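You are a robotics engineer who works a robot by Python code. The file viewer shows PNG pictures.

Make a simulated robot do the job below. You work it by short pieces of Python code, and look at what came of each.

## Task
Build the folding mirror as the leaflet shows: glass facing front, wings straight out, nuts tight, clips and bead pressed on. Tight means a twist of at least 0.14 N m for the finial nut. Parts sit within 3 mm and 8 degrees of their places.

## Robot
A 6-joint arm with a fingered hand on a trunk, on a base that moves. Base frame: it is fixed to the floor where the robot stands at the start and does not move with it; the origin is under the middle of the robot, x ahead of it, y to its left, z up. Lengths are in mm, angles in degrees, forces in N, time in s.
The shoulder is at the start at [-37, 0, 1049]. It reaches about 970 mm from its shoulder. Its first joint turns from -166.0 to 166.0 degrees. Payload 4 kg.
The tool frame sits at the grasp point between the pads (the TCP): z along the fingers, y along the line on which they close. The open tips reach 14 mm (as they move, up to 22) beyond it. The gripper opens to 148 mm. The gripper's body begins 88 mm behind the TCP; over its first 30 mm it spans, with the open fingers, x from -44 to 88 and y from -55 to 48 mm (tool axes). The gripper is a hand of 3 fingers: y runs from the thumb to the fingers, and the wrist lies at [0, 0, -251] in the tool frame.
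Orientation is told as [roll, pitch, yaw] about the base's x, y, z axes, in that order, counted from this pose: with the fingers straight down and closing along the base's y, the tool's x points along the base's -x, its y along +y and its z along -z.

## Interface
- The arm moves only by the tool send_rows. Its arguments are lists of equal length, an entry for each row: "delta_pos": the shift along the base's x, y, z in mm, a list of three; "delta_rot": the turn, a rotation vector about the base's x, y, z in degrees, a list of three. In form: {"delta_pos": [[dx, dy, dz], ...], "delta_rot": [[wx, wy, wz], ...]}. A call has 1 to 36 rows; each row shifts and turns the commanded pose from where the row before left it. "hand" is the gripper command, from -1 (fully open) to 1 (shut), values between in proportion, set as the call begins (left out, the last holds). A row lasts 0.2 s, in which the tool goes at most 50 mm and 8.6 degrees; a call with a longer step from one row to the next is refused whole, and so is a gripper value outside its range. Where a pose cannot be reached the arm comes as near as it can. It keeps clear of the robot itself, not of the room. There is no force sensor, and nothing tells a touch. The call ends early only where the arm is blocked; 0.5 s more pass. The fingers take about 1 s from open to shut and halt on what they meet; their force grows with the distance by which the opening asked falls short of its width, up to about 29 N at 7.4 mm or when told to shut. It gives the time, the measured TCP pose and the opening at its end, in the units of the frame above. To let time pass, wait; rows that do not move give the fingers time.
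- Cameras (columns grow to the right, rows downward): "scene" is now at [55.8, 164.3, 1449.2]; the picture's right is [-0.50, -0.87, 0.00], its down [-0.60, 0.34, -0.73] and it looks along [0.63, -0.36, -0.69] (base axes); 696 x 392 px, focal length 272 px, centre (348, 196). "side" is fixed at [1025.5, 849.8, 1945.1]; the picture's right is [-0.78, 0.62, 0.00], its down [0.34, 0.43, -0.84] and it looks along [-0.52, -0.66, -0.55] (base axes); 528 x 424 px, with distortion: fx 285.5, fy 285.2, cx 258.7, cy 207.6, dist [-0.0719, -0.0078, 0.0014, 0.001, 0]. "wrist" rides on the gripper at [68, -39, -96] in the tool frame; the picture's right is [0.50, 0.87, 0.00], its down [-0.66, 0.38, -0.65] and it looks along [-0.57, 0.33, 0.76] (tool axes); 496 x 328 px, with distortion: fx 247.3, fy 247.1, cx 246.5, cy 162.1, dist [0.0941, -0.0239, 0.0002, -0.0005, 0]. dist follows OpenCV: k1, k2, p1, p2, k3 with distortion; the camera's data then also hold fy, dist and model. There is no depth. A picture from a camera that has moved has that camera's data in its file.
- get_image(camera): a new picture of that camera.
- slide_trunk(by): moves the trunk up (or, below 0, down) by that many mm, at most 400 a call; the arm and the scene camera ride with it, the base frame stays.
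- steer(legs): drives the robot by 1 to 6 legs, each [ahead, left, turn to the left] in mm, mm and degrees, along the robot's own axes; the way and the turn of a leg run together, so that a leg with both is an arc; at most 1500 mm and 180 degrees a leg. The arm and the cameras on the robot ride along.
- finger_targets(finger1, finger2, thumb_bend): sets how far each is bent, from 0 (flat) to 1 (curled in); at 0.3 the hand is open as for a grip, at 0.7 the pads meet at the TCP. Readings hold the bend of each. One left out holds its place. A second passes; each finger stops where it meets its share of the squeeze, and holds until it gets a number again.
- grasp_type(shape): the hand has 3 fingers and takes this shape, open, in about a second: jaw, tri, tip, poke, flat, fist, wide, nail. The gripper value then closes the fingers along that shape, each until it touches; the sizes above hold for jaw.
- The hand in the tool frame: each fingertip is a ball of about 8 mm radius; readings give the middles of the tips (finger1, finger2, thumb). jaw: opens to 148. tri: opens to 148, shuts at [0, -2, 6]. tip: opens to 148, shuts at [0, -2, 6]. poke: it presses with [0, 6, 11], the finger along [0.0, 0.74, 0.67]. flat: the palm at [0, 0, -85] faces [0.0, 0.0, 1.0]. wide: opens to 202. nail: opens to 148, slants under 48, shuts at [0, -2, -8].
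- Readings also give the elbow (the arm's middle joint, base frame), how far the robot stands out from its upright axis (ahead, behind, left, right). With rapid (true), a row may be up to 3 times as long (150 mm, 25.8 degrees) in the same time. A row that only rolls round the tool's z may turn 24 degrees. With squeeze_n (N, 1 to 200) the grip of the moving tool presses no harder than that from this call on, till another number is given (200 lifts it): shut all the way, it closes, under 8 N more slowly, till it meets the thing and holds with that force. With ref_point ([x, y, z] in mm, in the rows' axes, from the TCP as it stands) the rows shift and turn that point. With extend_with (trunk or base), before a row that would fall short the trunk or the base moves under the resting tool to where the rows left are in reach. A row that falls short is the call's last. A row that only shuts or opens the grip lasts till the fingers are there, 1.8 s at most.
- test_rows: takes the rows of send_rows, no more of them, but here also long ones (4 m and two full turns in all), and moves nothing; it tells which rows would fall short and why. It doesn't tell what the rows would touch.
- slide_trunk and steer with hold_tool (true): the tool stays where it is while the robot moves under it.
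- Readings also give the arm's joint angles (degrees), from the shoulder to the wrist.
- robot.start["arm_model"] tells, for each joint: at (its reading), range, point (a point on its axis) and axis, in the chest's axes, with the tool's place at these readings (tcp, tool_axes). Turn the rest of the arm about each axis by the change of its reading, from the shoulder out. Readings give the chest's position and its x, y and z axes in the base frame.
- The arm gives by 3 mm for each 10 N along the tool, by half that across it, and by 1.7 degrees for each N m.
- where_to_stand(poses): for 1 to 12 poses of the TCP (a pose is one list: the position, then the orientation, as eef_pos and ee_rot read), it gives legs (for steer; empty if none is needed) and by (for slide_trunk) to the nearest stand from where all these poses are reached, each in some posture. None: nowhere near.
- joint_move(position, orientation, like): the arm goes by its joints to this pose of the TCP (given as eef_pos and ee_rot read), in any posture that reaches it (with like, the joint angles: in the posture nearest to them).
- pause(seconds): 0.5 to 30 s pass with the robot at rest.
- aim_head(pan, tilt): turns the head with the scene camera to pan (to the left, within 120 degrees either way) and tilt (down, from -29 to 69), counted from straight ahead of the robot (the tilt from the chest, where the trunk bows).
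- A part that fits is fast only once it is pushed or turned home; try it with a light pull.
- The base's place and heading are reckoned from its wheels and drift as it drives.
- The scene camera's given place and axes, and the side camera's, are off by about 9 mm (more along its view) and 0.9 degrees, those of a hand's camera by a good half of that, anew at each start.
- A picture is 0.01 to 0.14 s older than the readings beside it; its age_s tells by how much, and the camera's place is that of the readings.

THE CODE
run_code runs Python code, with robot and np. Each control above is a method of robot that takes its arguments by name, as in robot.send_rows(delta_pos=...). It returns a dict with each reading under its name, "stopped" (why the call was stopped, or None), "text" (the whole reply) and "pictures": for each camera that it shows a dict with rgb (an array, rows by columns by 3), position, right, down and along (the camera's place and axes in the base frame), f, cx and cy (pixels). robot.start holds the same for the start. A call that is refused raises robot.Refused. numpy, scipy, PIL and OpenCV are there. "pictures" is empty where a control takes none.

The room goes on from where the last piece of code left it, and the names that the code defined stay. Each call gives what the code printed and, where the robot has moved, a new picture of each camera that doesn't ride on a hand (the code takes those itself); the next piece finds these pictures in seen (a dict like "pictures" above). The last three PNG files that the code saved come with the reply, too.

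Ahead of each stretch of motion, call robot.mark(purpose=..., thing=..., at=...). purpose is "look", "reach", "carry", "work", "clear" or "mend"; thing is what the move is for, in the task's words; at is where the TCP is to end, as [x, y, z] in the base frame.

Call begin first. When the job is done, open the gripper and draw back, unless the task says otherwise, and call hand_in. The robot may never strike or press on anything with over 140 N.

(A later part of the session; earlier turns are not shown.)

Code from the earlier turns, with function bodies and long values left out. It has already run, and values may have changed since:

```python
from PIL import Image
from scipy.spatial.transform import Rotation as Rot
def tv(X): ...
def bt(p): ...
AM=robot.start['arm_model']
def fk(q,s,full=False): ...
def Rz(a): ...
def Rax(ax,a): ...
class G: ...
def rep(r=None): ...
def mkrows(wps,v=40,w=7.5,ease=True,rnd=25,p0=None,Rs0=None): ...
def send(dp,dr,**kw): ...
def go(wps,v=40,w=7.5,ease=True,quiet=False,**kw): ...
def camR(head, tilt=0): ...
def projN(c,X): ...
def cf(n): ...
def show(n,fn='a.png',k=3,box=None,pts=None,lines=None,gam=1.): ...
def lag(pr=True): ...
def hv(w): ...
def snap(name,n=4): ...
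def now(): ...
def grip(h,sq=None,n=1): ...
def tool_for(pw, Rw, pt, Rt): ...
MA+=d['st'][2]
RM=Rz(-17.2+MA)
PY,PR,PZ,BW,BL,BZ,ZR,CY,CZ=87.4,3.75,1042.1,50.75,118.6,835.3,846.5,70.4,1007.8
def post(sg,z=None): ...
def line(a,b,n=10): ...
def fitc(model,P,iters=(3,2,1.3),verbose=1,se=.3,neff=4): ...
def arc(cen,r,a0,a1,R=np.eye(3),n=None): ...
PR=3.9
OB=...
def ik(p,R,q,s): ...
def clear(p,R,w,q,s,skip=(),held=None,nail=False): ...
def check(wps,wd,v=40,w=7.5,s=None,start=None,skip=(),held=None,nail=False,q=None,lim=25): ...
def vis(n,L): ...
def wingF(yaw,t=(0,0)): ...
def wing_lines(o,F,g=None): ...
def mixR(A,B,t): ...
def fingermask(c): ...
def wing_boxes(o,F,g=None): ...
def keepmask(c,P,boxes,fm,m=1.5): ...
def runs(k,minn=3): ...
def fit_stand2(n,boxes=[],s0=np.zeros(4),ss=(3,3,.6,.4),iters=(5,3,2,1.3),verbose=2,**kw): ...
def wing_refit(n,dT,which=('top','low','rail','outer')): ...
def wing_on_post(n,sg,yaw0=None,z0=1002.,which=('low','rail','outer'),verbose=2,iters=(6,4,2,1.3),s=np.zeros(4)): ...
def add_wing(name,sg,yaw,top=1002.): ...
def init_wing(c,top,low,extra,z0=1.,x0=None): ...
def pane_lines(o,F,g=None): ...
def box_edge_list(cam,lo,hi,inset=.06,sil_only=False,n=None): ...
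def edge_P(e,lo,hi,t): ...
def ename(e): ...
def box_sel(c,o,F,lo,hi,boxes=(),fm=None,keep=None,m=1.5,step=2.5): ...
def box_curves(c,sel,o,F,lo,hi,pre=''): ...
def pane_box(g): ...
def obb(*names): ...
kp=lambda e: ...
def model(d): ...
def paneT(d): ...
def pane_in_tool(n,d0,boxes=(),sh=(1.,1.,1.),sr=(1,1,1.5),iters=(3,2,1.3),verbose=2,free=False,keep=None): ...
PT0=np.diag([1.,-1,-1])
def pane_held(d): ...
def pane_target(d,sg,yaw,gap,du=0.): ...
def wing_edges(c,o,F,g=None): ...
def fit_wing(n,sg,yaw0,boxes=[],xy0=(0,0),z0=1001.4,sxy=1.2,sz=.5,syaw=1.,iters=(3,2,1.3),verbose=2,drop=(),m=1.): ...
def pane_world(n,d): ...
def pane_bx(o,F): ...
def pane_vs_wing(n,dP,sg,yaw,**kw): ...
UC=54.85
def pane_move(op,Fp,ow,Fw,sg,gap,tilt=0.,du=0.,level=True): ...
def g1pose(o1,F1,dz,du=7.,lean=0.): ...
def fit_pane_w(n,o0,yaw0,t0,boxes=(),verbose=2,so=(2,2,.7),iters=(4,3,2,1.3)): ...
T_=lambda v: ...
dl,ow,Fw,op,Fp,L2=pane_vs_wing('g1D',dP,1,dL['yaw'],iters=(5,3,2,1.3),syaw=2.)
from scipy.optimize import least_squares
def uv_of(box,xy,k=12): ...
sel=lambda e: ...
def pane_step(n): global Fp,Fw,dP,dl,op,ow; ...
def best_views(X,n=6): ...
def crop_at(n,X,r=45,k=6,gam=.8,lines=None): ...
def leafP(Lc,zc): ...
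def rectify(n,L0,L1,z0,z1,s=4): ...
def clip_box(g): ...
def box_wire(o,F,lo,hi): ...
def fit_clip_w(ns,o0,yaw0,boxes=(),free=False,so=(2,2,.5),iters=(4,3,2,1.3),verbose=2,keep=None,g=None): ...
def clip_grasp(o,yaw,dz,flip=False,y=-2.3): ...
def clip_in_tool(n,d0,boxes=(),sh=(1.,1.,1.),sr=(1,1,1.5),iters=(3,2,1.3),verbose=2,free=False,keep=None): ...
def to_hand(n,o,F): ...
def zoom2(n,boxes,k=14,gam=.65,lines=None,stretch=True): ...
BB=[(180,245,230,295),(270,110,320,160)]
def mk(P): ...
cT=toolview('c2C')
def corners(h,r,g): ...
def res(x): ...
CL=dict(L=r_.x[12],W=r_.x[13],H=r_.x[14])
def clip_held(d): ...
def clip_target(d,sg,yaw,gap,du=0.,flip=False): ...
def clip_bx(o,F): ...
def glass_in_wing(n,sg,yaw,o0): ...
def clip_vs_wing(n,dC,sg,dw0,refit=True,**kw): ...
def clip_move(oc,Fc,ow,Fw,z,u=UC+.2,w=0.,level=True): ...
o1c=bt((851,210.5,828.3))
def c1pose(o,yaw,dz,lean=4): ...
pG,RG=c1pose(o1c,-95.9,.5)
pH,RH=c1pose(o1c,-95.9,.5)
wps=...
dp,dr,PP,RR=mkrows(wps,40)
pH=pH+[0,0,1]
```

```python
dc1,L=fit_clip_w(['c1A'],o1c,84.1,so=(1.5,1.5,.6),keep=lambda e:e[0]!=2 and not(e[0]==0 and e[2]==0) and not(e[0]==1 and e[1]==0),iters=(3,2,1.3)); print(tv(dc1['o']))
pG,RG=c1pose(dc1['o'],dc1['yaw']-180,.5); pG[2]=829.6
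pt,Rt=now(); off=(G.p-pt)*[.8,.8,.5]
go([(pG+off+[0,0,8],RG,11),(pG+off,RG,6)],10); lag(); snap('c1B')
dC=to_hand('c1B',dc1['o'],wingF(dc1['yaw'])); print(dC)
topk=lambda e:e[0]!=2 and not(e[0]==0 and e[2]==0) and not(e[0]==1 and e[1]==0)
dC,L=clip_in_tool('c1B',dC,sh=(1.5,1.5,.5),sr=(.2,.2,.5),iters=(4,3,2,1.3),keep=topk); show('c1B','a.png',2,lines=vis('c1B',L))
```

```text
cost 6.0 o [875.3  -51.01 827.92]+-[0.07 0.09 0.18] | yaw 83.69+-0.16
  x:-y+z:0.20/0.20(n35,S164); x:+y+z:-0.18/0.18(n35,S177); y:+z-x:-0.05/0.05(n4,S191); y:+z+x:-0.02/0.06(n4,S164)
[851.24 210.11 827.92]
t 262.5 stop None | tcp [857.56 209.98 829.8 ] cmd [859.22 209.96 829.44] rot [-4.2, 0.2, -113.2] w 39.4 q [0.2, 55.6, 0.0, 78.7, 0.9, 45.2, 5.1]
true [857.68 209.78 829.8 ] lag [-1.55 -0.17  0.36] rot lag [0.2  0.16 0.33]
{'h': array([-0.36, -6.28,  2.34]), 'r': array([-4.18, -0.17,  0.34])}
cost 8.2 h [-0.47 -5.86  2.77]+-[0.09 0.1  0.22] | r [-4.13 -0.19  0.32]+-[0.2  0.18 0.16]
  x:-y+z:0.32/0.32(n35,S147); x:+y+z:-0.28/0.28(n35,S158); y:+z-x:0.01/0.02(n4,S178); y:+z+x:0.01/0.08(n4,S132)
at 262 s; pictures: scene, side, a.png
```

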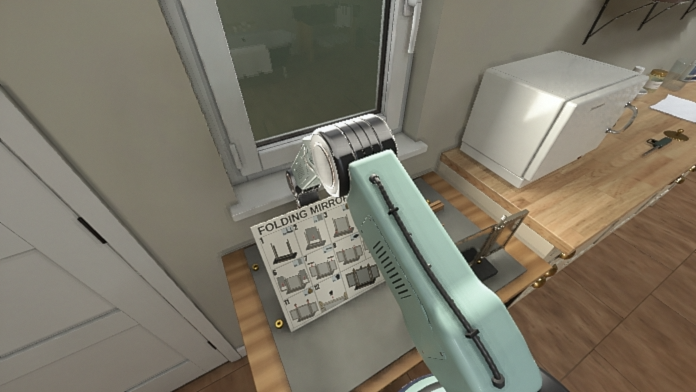

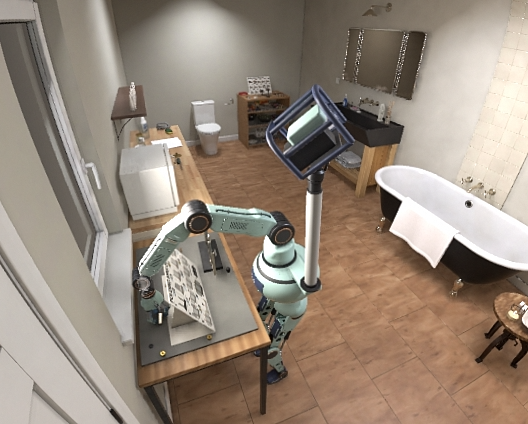

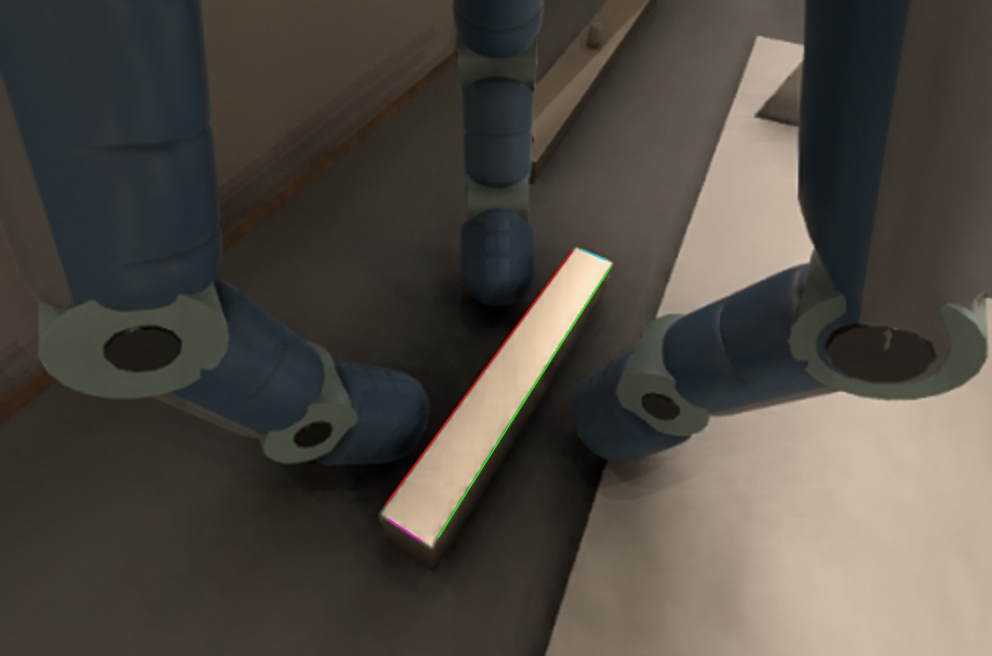

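```python
send([[0,0,-1.6],[0,0,0]],[[0,0,0]]*2,hand=1,squeeze_n=20); grip(1,20)
robot.mark(purpose='carry',thing='clip',at=(post(1,1016)+wingF(MA+90)@[UC,0,0]).round(0).tolist())
go([(G.p+T_((2,0,35)),None,14)],14); snap('c1C'); print(G.s['fingertips'])
dC,L=clip_in_tool('c1C',dict(h=np.array([-.4,-6.2,-.5]),r=np.array([-3.6,0,0])),sh=(1.5,1.,1.5),sr=(1,2,2),iters=(5,3,2,1.3),keep=topk); show('c1C','a.png',2,lines=vis('c1C',L))
Image.fromarray(zoom2('c1C',BB)).save('b.png')
```

```text
t 264.1 stop None | tcp [858.48 208.69 828.  ] cmd [859.22 209.96 827.84] rot [-4.2, 0.2, -113.2] w 15.5 q [0.2, 55.7, 0.0, 78.7, 0.9, 45.1, 5.1]
[[9.7, 6.8, 5.3], [-8.3, 6.7, 5.0], [-0.1, -17.4, 5.6]] [0.69, 0.69, 0.65]
t 265.4 stop None | tcp [859.1  209.72 862.5 ] cmd [861.22 209.96 862.84] rot [-4.2, 0.2, -113.2] w 14.4 q [0.1, 52.2, 0.0, 79.3, 0.9, 48.0, 5.2]
[[5.3, 6.6, 2.5], [-5.7, 6.4, 2.9], [0.3, -16.0, 5.1]]
cost 17.9 h [-0.34 -4.37  1.47]+-[0.17 0.18 0.5 ] | r [-2.22 -2.53  0.77]+-[0.83 0.5  0.18]
  x:-y+z:0.24/0.24(n12,S160); x:-y+z:0.12/0.12(n2,S168); x:-y+z:0.03/0.04(n13,S139); x:+y+z:-0.26/0.26(n14,S186); x:+y+z:-0.08/0.08(n17,S146); y:+z-x:0.06/0.11(n4,S179); y:+z+x:-0.03/0.11(n4,S146)
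at 265 s; pictures: scene, side, a.png, b.png
```

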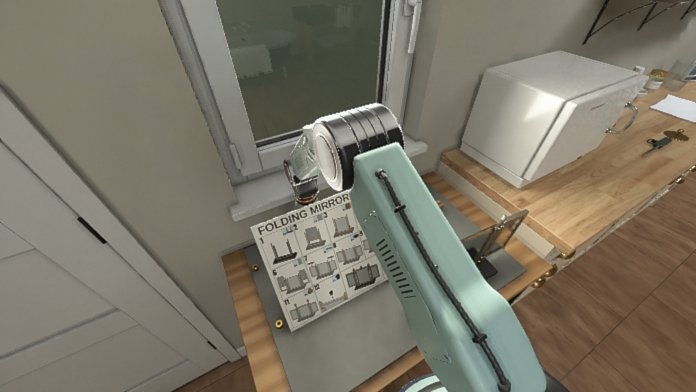

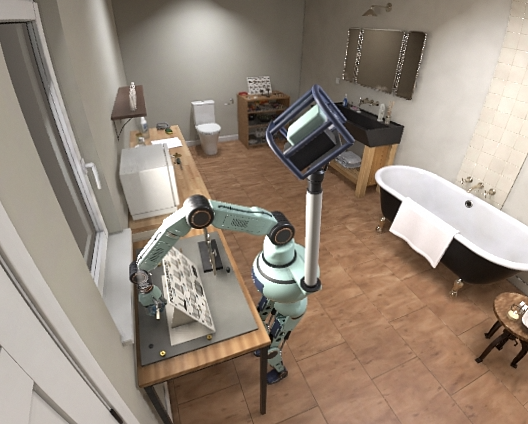

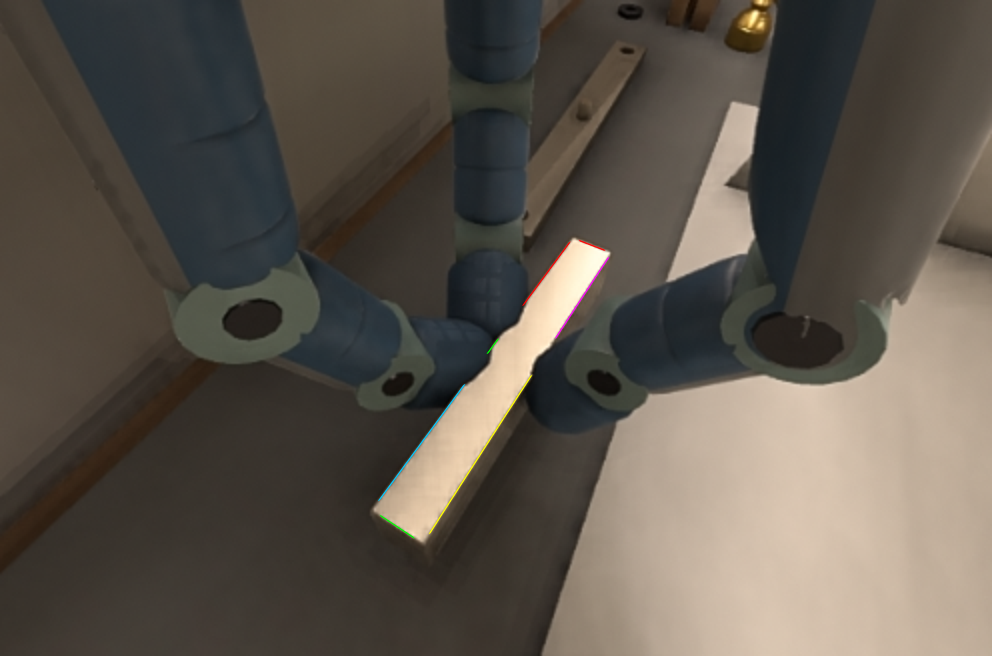

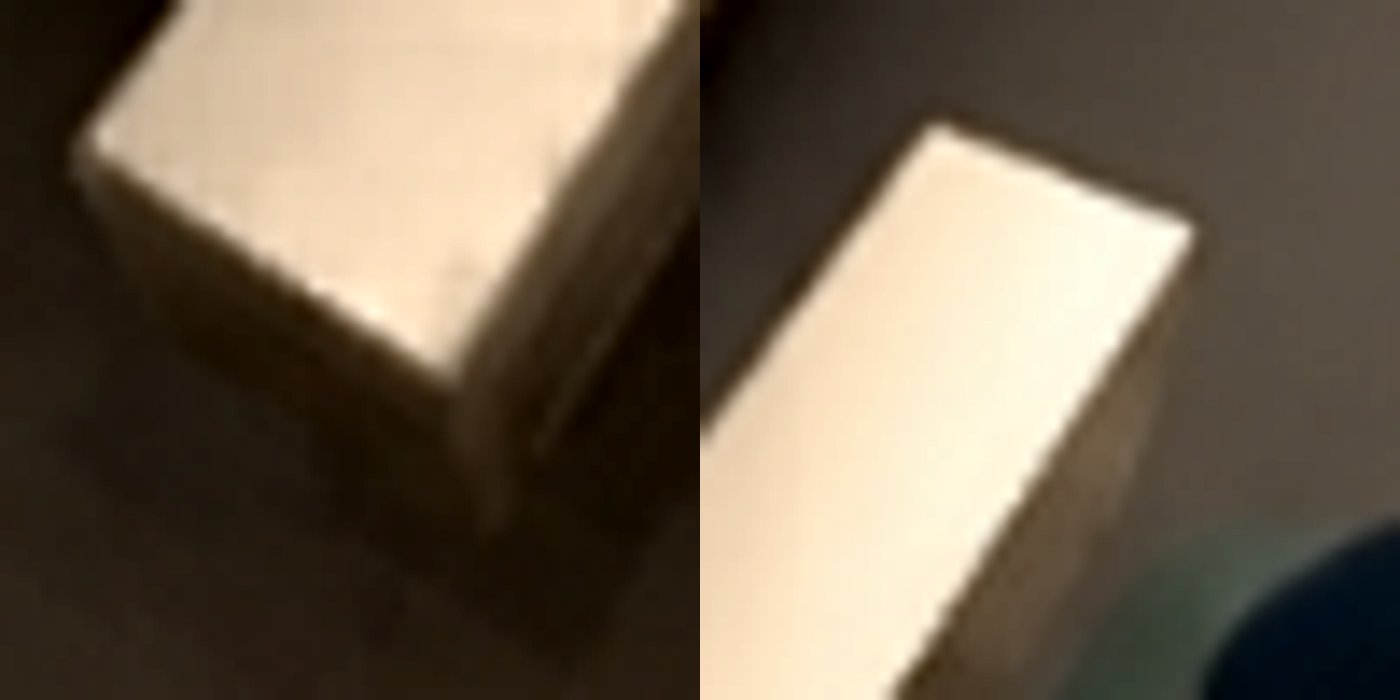

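```python
go([(bt((865,210,925)),None,22)],22); snap('c1D'); print(G.s['fingertips'])
d2,L=clip_in_tool('c1D',dC,sh=(1.5,1.,1.5),sr=(1,2,2),iters=(3,2,1.3),keep=topk); show('c1D','a.png',2,lines=vis('c1D',L))
Image.fromarray(np.vstack([zoom2('c1C',BB,gam=.5),zoom2('c1D',BB,gam=.5)])).save('b.png')
```

```text
t 266.8 stop None | tcp [864.12 209.08 924.8 ] cmd [865. 210. 925.] rot [-4.2, 0.2, -113.2] w 14.4 q [0.2, 46.6, 0.0, 78.6, 0.8, 54.3, 5.2]
[[5.3, 6.6, 2.5], [-5.7, 6.4, 2.9], [0.3, -16.0, 5.1]]
cost 5.9 h [-0.48 -4.22  1.89]+-[0.19 0.2  0.55] | r [-1.81 -3.11  1.07]+-[0.84 0.57 0.21]
  x:-y+z:0.11/0.11(n11,S181); x:-y+z:0.11/0.20(n2,S207); x:-y+z:-0.03/0.05(n13,S194); x:+y+z:-0.09/0.09(n33,S180); y:+z-x:0.02/0.10(n4,S200); y:+z+x:0.00/0.12(n4,S178)
at 267 s; pictures: scene, side, a.png, b.png
```

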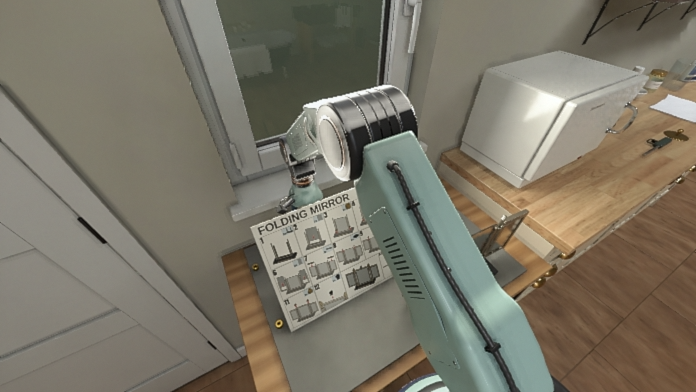

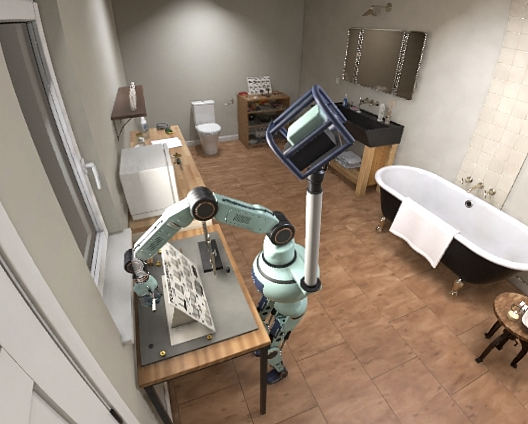

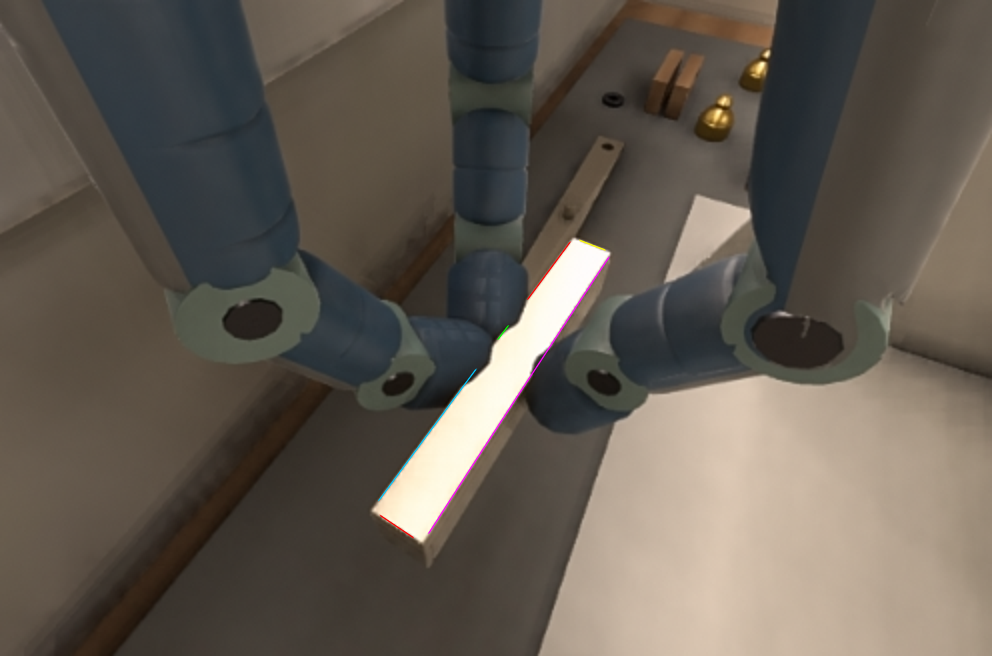

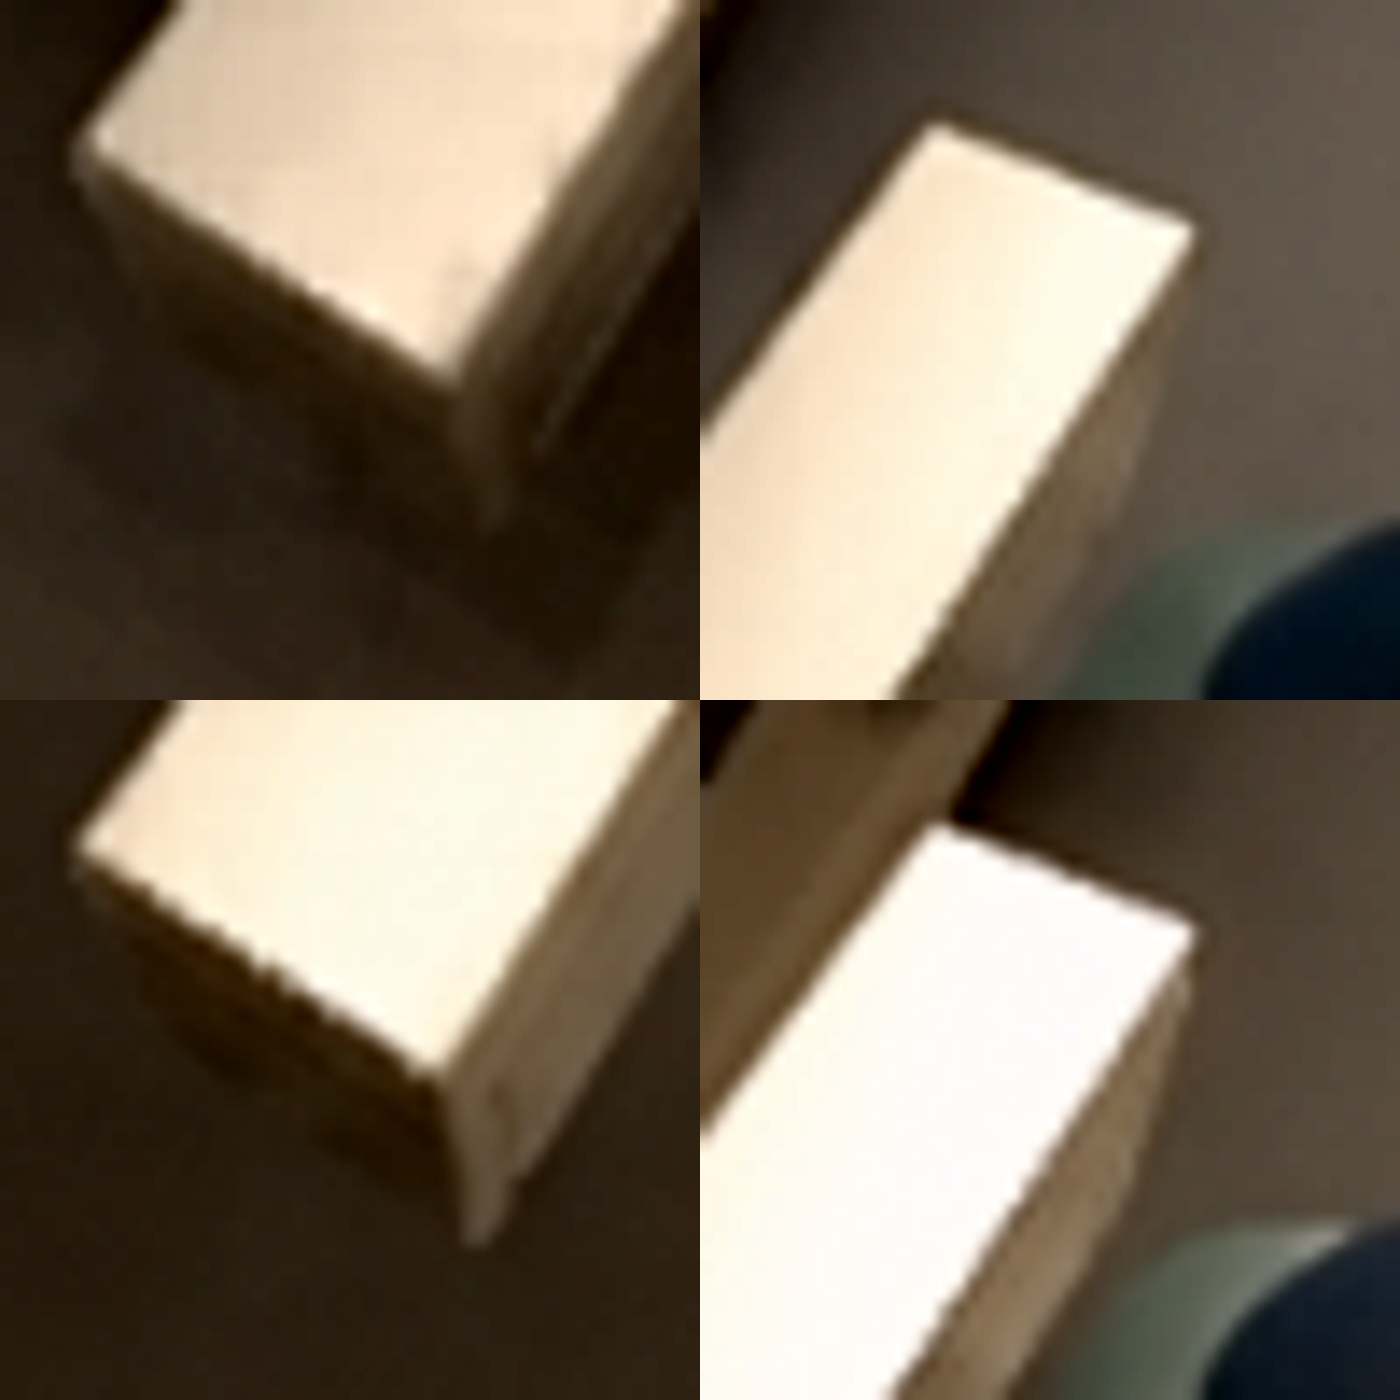

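```python
def clip_from_picks(P,d0):
    PC=mk(P); g=[CL['L'],CL['W'],CL['H']]
    r_=least_squares(lambda x:(projN(cT,corners(x[:3],x[3:6],g))-PC).ravel()/.4,np.r_[d0['h'],d0['r']]); print(r_.x.round(2),(r_.fun*.4).round(1)); return dict(h=r_.x[:3],r=r_.x[3:])
dC=clip_from_picks([(68,158),(447,392),(155,345),(478,560),(232,115),(505,232),(415,520)],dC)
OB.pop('clip1',None)
pa,Ra=clip_target(dC,1,dl['yaw'],10,du=1.5,flip=True); print(tv(pa))
wps=[(bt((874,205,1040)),G.R),(bt((865,190,1112)),G.R),(bt((800,165,1135)),mixR(G.R,Ra,.3)),(bt((690,110,1125)),mixR(G.R,Ra,.7)),(pa+T_((35,15,35)),Ra),(pa+T_((4,3,13)),Ra,20),(pa,Ra,10)]
check(wps,14,held=clip_held(dC),lim=30)
```

```text
[ 0.72 -5.25 -0.73 -3.56 -0.85  0.16] [-0.1  0.5  0.1 -0.5  0.3  0.3 -0.3 -0.3  0.1 -0.6  0.1  0.  -0.1  0.6]
[ 559.97   40.12 1035.53]
   post1:6.3 held@[560.0, 40.0, 1036.0]; wL:9.6 held@[560.0, 40.0, 1036.0]; mirror:25.1 held@[560.0, 40.0, 1036.0]
   q end [ 31.   5.   0. 131.   2.  43. -29.]
at 267 s; pictures: none, as the robot has not moved
```

```python
go(wps,36); lag(); snap('c1E')
d2,L1=clip_in_tool('c1E',dC,sh=(.4,.4,.4),sr=(.6,.5,.4),iters=(2,1.5,1.3))
dwl,ow,Fw,oc,Fc,L2=clip_vs_wing('c1E',dC,1,dict(yaw=dl['yaw'],xy=np.array([0,.8])),syaw=.4,sxy=1.2,iters=(4,3,2,1.3))
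show('c1E','a.png',3,lines=vis('c1E',L2+box_wire(oc,Fc,*clip_box(CL)))); Image.fromarray(zoom2('c1E',BB,gam=.7)).save('b.png')
```

```text
t 271.2 stop None | tcp [ 559.26   38.39 1036.7 ] cmd [ 559.97   40.12 1035.53] rot [-3.9, 1.1, -111.3] w 14.0 q [31.5, 5.1, 0.0, 131.1, 2.3, 43.8, -29.2]
true [ 558.78   37.86 1035.97] lag [-1.19 -2.26  0.43] rot lag [ 0.28  0.36 -0.15]
cost 78.9 h [ 0.42 -4.93 -0.89]+-[0.06 0.07 0.21] | r [-2.15 -1.    0.47]+-[0.28 0.19 0.08]
  x:-y+z:1.05/1.05(n9,S51); x:-y+z:0.40/0.75(n10,S71); x:+y-z:-0.33/0.44(n5,S54); x:+y-z:0.28/0.28(n14,S28); x:+y+z:-0.25/0.25(n14,S58); x:+y+z:-0.13/0.13(n14,S71); y:-z+x:0.01/0.09(n4,S79); y:+z-x:0.57/0.84(n4,S21); y:+z+x:0.07/0.16(n4,S128); z:-x+y:0.01/0.18(n6,S43); z:+x-y:-0.22/0.54(n6,S31); z:+x+y:0.49/0.75(n5,S12)
cost 17.7 xy [ 0.13 -1.26]+-[0.18 0.09] | z 1001.64+-0.46 | yaw 85.71+-0.12
  Os:-0.08/0.08(n5,S61); R:1.05/1.05(n16,S62); Oo:-0.06/0.21(n5,S141); Lo:-0.04/0.08(n9,S96)
clip inner/outer bottom, top (u,w,z):
 [[11.24  1.42 19.14]
 [99.46  1.55 19.53]
 [11.17  1.31 35.23]
 [99.39  1.44 35.63]] centre u 55.35
at 271 s; pictures: scene, side, a.png, b.png
```

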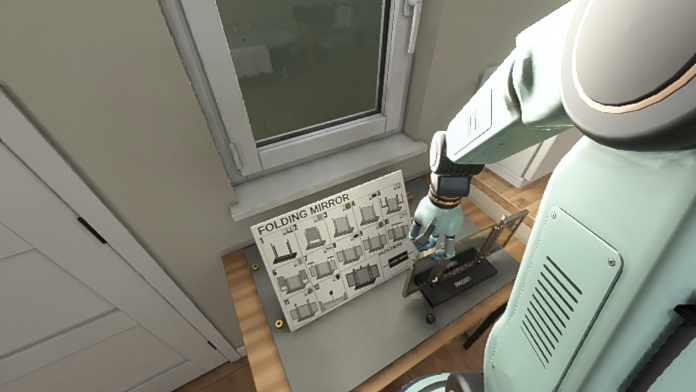

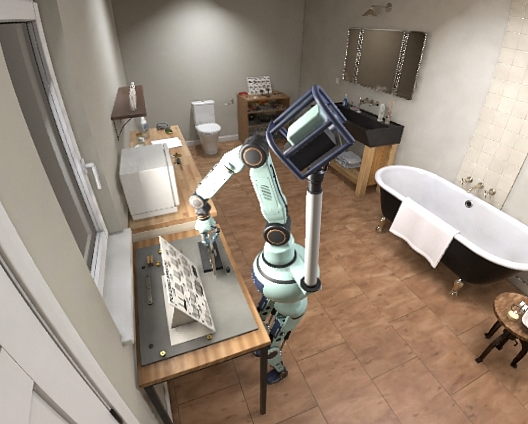

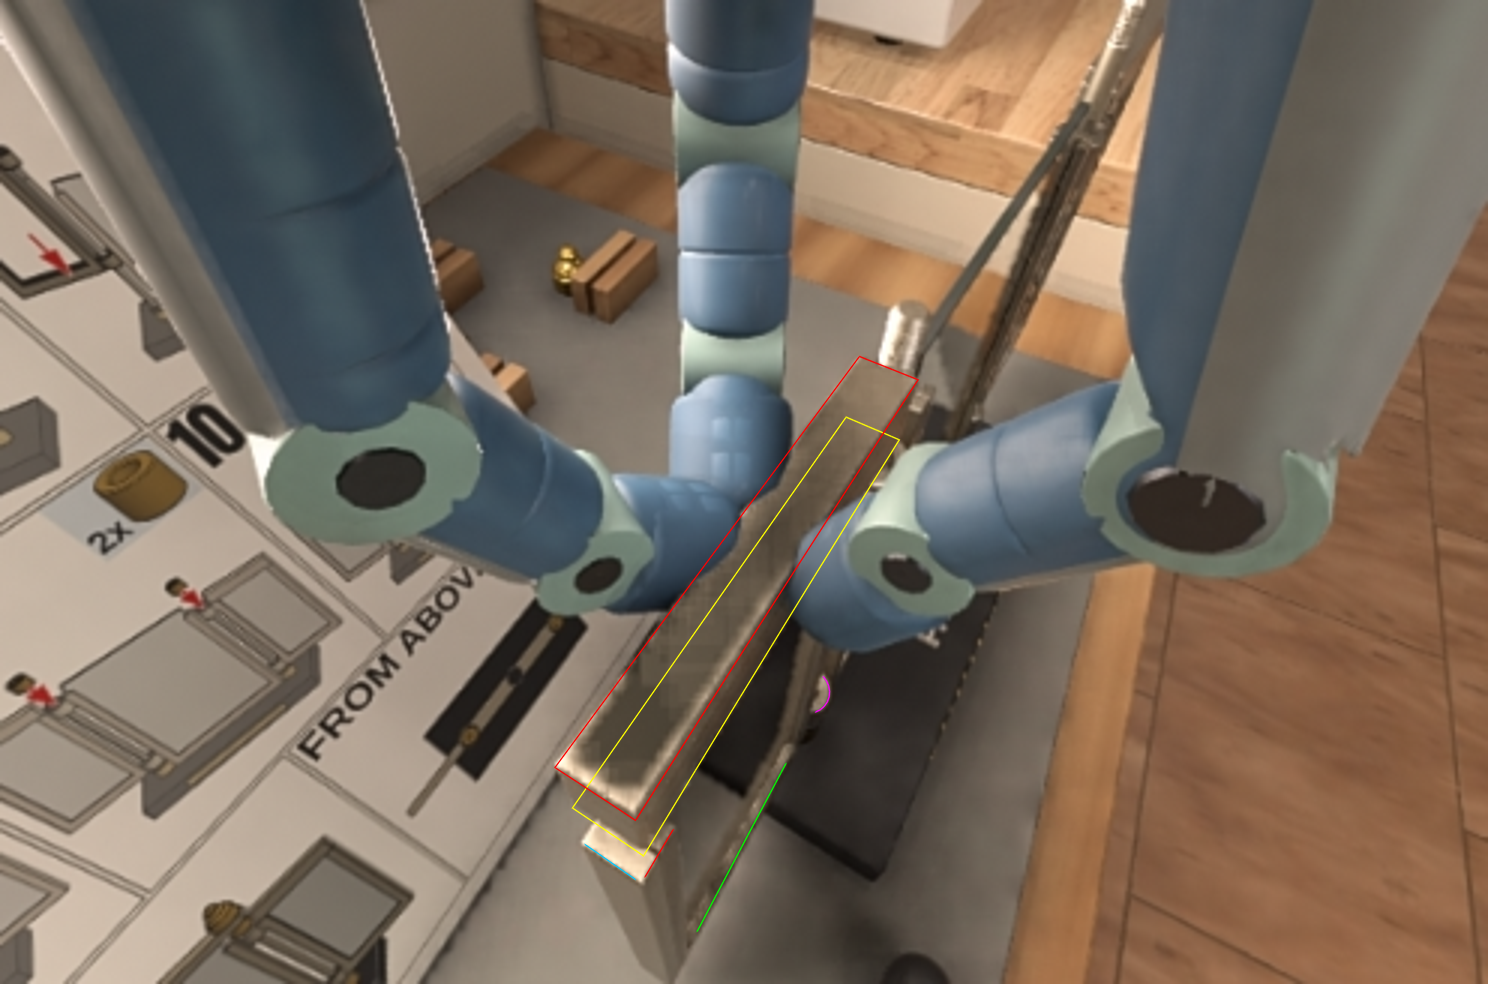

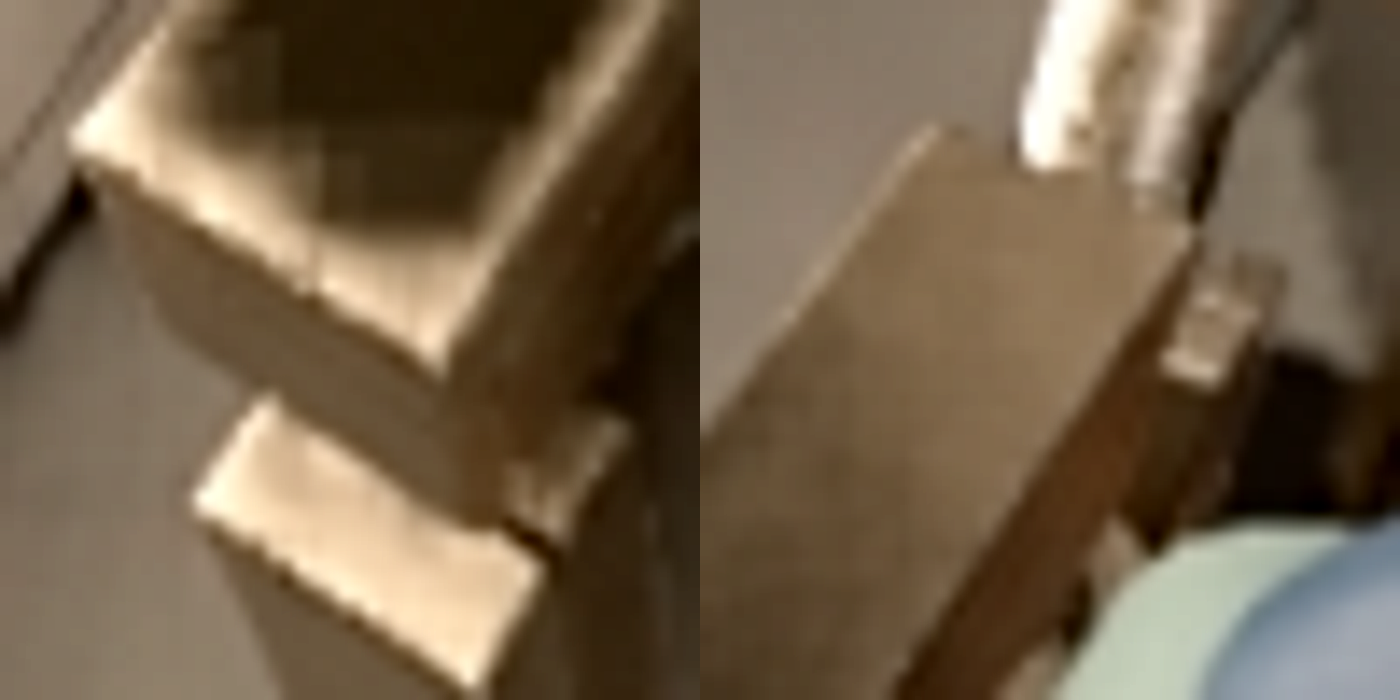

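```python
def fit_post(n,sg,boxes=(),z0=1019,verbose=2,iters=(5,3,2,1.3),s0=(0,0,0)):
    c=cf(n); fm=fingermask(c); base=post(sg,0); d_=c['position']-base; a0=np.degrees(np.arctan2(d_[1],d_[0])); nrm=Rz(a0)@[0,1,0]
    PR_=4.0; E=[(line(s*PR_*nrm+[0,0,z0],s*PR_*nrm+[0,0,PZ-2],14),'ps') for s in(1,-1)]+[(arc((0,0,PZ),3.3,a0+110,a0+250,n=9),'pt')]
    sel=[]
    for P,t in E:
        k=keepmask(c,base+RM@np.array(s0,float)+P,list(boxes),fm,1.); sel+=[(P[r],t) for r in runs(k)]
    def model(d): return [(c,base+RM@d['s']+P,t) for P,t in sel],np.zeros(1)
    d,cv=fitc(model,dict(s=(np.array(s0,float),np.array([1.5,1.5,.5]))),iters=iters,verbose=verbose); return d['s'],[x[1] for x in cv]
print(PR)
s_,Lp=fit_post('c1E',1,clip_bx(oc,Fc))
s2,Lp2=fit_stand2('c1E',clip_bx(oc,Fc)+wing_boxes(ow,Fw)+pane_bx(ow+Fw@[UC,0,10],Fw))
cE=cf('c1E'); pk=[((99.7,-5.85,0),(186,505)),((99.7,5.85,0),(478,700)),((90,5.85,0),(634,428))]
def rs(x):
    o=post(1,0)+RM@np.r_[x[:2],x[2]]; F=wingF(x[3])
    return np.r_[(projN(cE,np.array([o+F@np.array(a) for a,_ in pk]))-[uv_of(BB[0],b,14) for _,b in pk]).ravel()/.35,(x[:2]-(s_[:2]+[0,.5]))/.5,(x[2]-1001-s_[2])/.5]
r_=least_squares(rs,[0,0,1001,85.8]); print(r_.x.round(2),r_.fun.round(1))
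o_=post(1,0)+RM@r_.x[:3]; F_=wingF(r_.x[3]); print(np.array([(oc+Fc@[a*CL['L']/2,0,-CL['H']]-o_)@F_ for a in(-1,1)]).round(2))
show('c1E','a.png',5,box=(170,80,340,328),lines=vis('c1E',Lp+Lp2+wing_lines(o_,F_)))
```

```text
3.9
cost 9.5 s [-0.26 -0.65  0.2 ]+-[0.18 0.63 0.45]
  ps:-1.01/1.01(n2,S92); ps:0.04/0.06(n6,S139); pt:-0.06/0.10(n9,S30)
cost 35.1 s [ 0.09 -0.05  0.52  0.04]+-[0.12 0.7  0.49 0.07]
  bx-1:0.69/0.69(n35,S29); pt1:0.17/0.29(n9,S33); cs1:-0.20/0.26(n4,S61); ps-1:0.01/0.09(n4,S33); cs-1:0.92/1.04(n3,S13)
[  -0.13   -1.05 1001.2    85.65] [ 0.   0.   1.1 -1.  -1.   0.6  0.2 -1.8 -0. ]
[[11.03  1.16 19.58]
 [99.25  1.39 19.97]]
at 271 s; pictures: a.png
```

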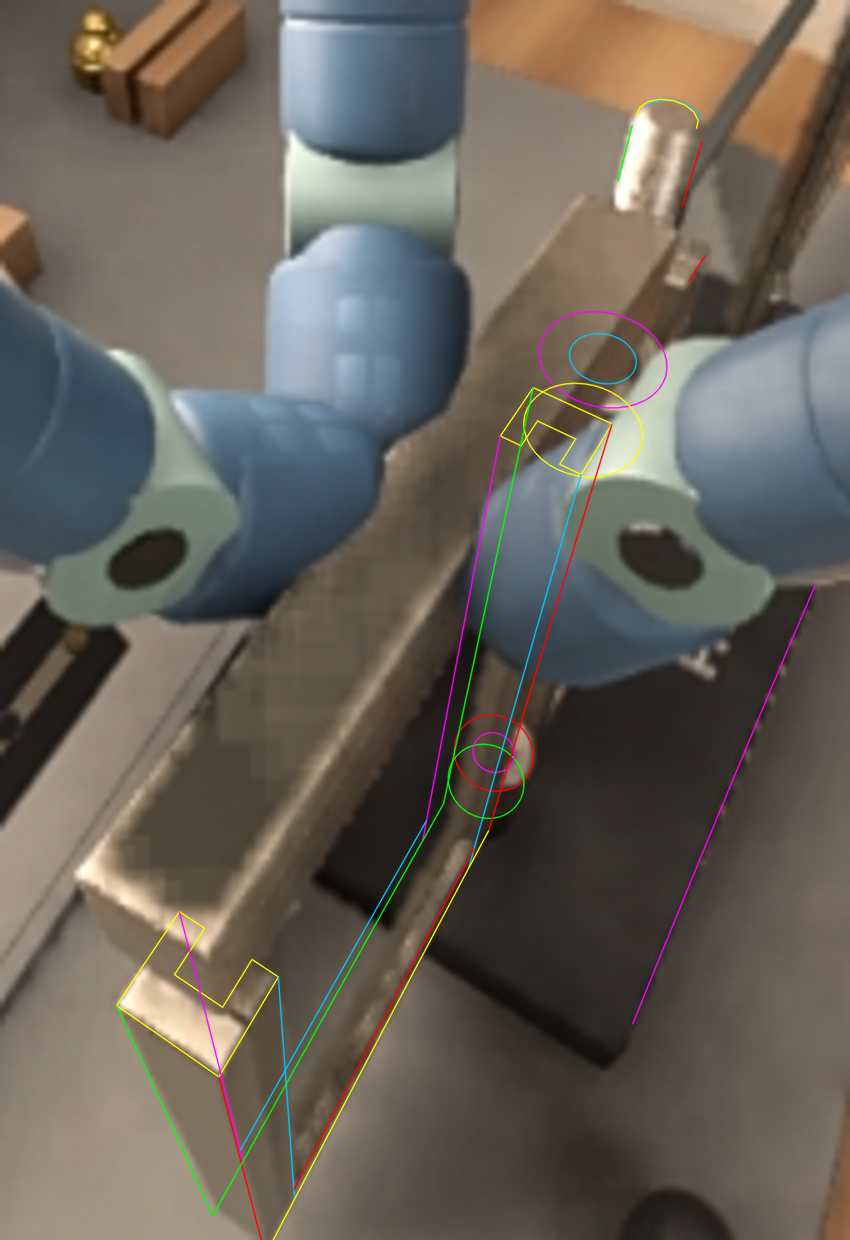

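```python
p,R=clip_move(oc,Fc,o_,F_,12.3,u=55.3,w=0.1); print(tv(p)-tv(G.p),Rot.from_matrix(R@G.R.T).as_rotvec(degrees=True))
go([(p+[0,0,3],R,4),(p,R,3)],4,2,ease=False); lag(); snap('c1F')
dwl,ow,Fw,oc,Fc,L2=clip_vs_wing('c1F',dC,1,dict(yaw=85.68,xy=np.array([0,-1.1])),syaw=.25,sxy=1.2,drop=('R',),iters=(4,3,2,1.3))
s_,Lp=fit_post('c1F',1,clip_bx(oc,Fc))
show('c1F','a.png',5,box=(170,80,340,328),lines=vis('c1F',Lp+L2))
```

```text
[ 1.09  0.13 -7.44] [-0.38 -0.26 -0.15]
t 272.1 stop None | tcp [ 559.36   40.1  1029.7 ] cmd [ 561.07   40.24 1028.1 ] rot [-3.5, 0.9, -111.3] w 14.0 q [31.2, 5.7, 0.0, 131.8, 2.4, 42.1, -28.9]
true [ 559.58   40.2  1028.86] lag [-1.49 -0.04  0.76] rot lag [ 0.34  0.29 -0.07]
cost 13.2 xy [-0.31  0.14]+-[0.17 0.43] | z 1000.92+-0.45 | yaw 85.69+-0.12
  Os:0.00/0.07(n5,S43); To:0.14/0.21(n4,S56); Lo:-0.18/0.19(n9,S106)
clip inner/outer bottom, top (u,w,z):
 [[ 12.19   0.3   12.85]
 [100.41   0.35  12.94]
 [ 12.17   0.31  28.94]
 [100.4    0.37  29.04]] centre u 56.3
cost 18.3 s [-1.16  0.7  -0.01]+-[0.18 0.67 0.44]
  ps:-0.57/0.63(n7,S81); ps:0.17/0.32(n12,S127); pt:-0.01/0.09(n9,S22)
at 272 s; pictures: scene, side, a.png
```

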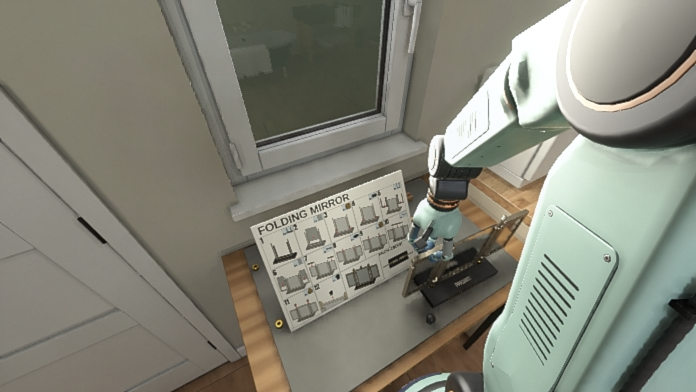

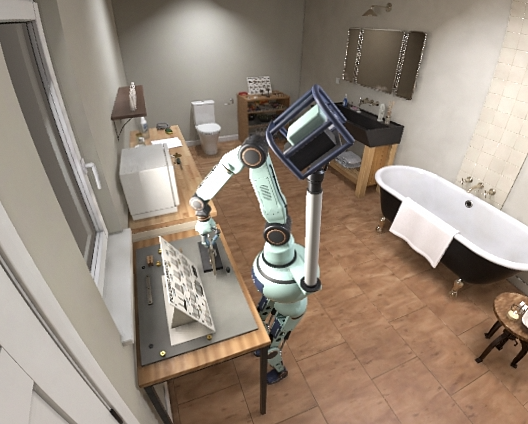

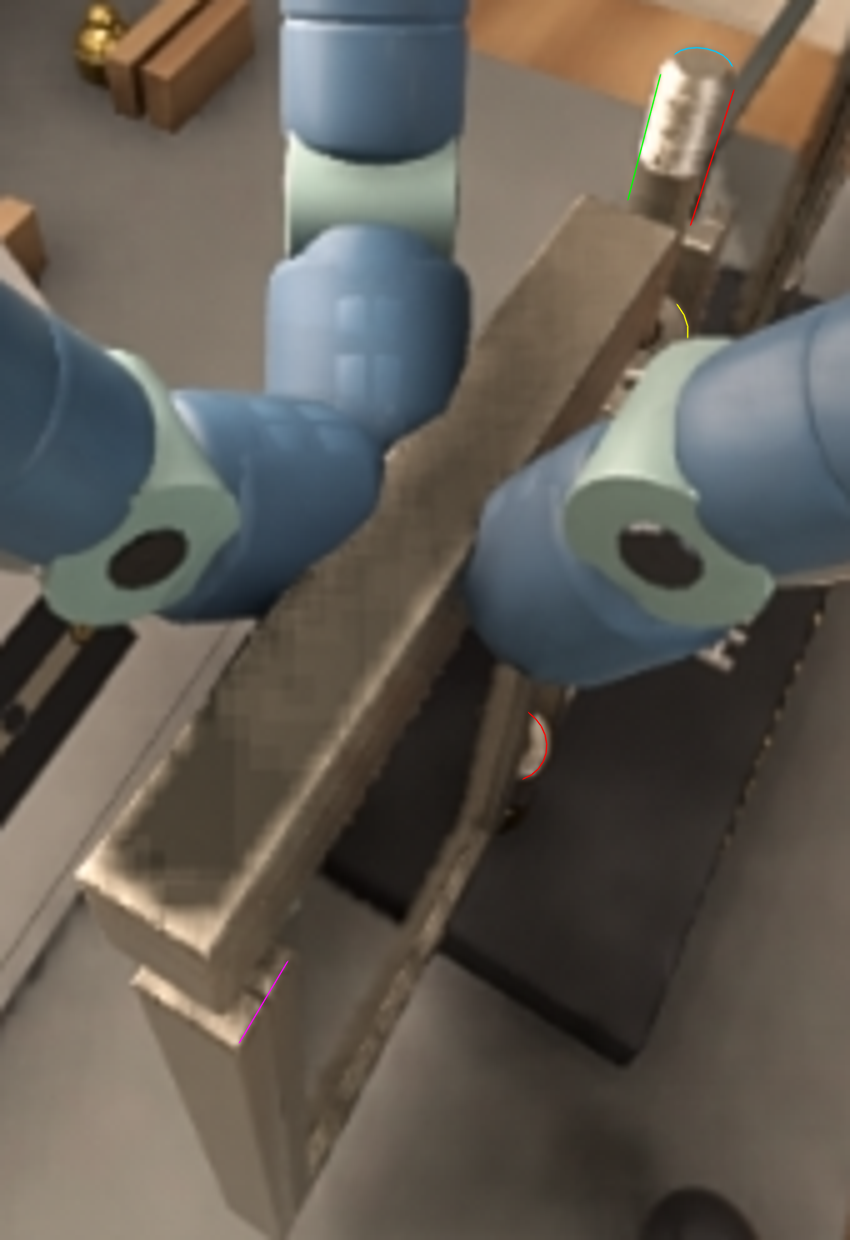

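```python
def wing_from_picks(n,sg,pk,box,k,xy0,z0=1001.,yaw0=85.7,sxy=(.4,1.5)):
    c=cf(n)
    def rs(x):
        o=post(sg,0)+RM@x[:3]; F=wingF(x[3])
        return np.r_[(projN(c,np.array([o+F@np.array(a) for a,_ in pk]))-[uv_of(box,b,k) for _,b in pk]).ravel()/.35,(x[:2]-xy0)/np.array(sxy),(x[2]-z0)/.5]
    r_=least_squares(rs,[*xy0,z0,yaw0]); print(r_.x.round(2),r_.fun.round(1)); o_=post(sg,0)+RM@r_.x[:3]; F_=wingF(r_.x[3])
    oc,Fc=pane_world(n,dC); cor=np.array([(oc+Fc@[a*CL['L']/2,0,-CL['H']]-o_)@F_ for a in(-1,1)]); print(cor.round(2),cor[:,0].mean().round(2)); return o_,F_
o_,F_=wing_from_picks('c1F',1,[((99.7,-5.85,0),(129,981)),((99.7,5.85,0),(240,1050)),((90,5.85,0),(290,957))],(170,80),5,np.array([-.6,0]))
```

```text
[  -0.53   -0.03 1000.4    85.66] [ 0.5 -0.1  2.7 -2.5 -3.4  3.   0.2 -0.  -1.2]
[[ 12.35   0.08  13.37]
 [100.58   0.17  13.47]] 56.46
at 272 s; pictures: none, as the robot has not moved
```

```python
robot.mark(purpose='work',thing='clip',at=(G.p+[0,0,-14]).round(0).tolist())
send([F_@[-1.3,0,-.8],[0,0,-1.5],[0,0,-2],[0,0,-2.5]],[[0,0,0]]*4); rep(); lag(); snap('c1G')
d2,L1=clip_in_tool('c1G',dC,sh=(.5,.5,1),sr=(1,1,.5),iters=(2,1.5,1.3),verbose=1)
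dwl,ow,Fw,oc,Fc,L2=clip_vs_wing('c1G',dC,1,dict(yaw=85.68,xy=np.array([-.4,-.1])),syaw=.25,sxy=1.2,drop=('R',),iters=(4,3,2,1.3))
show('c1G','a.png',5,box=(170,60,340,328),lines=vis('c1G',L2)); print(G.s['fingertips'])
```

```text
t 273.2 stop None | tcp [ 559.83   38.57 1021.9 ] cmd [ 560.97   38.95 1021.3 ] rot [-3.5, 0.9, -111.3] w 14.0 q [31.3, 6.7, 0.0, 132.0, 2.4, 40.9, -29.2]
true [ 559.91   38.69 1022.5 ] lag [-1.06 -0.26  1.21] rot lag [ 0.35  0.28 -0.07]
cost 75.8 h [ 0.37 -4.95 -0.6 ]+-[0.06 0.08 0.22] | r [-1.62 -0.93  0.68]+-[0.31 0.21 0.09]
cost 14.6 xy [-0.36 -0.16]+-[0.12 0.08] | z 1000.96+-0.28 | yaw 85.67+-0.09
  Os:0.01/0.06(n5,S34); Oo:0.02/0.08(n5,S128); To:0.16/0.27(n7,S56); Lo:-0.12/0.14(n10,S90)
clip inner/outer bottom, top (u,w,z):
 [[11.   -0.2   6.45]
 [99.23 -0.11  6.57]
 [10.98 -0.18 22.54]
 [99.2  -0.09 22.66]] centre u 55.11
[[5.3, 6.6, 2.5], [-4.6, 5.3, 3.8], [0.3, -16.0, 5.1]]
at 273 s; pictures: scene, side, a.png
```

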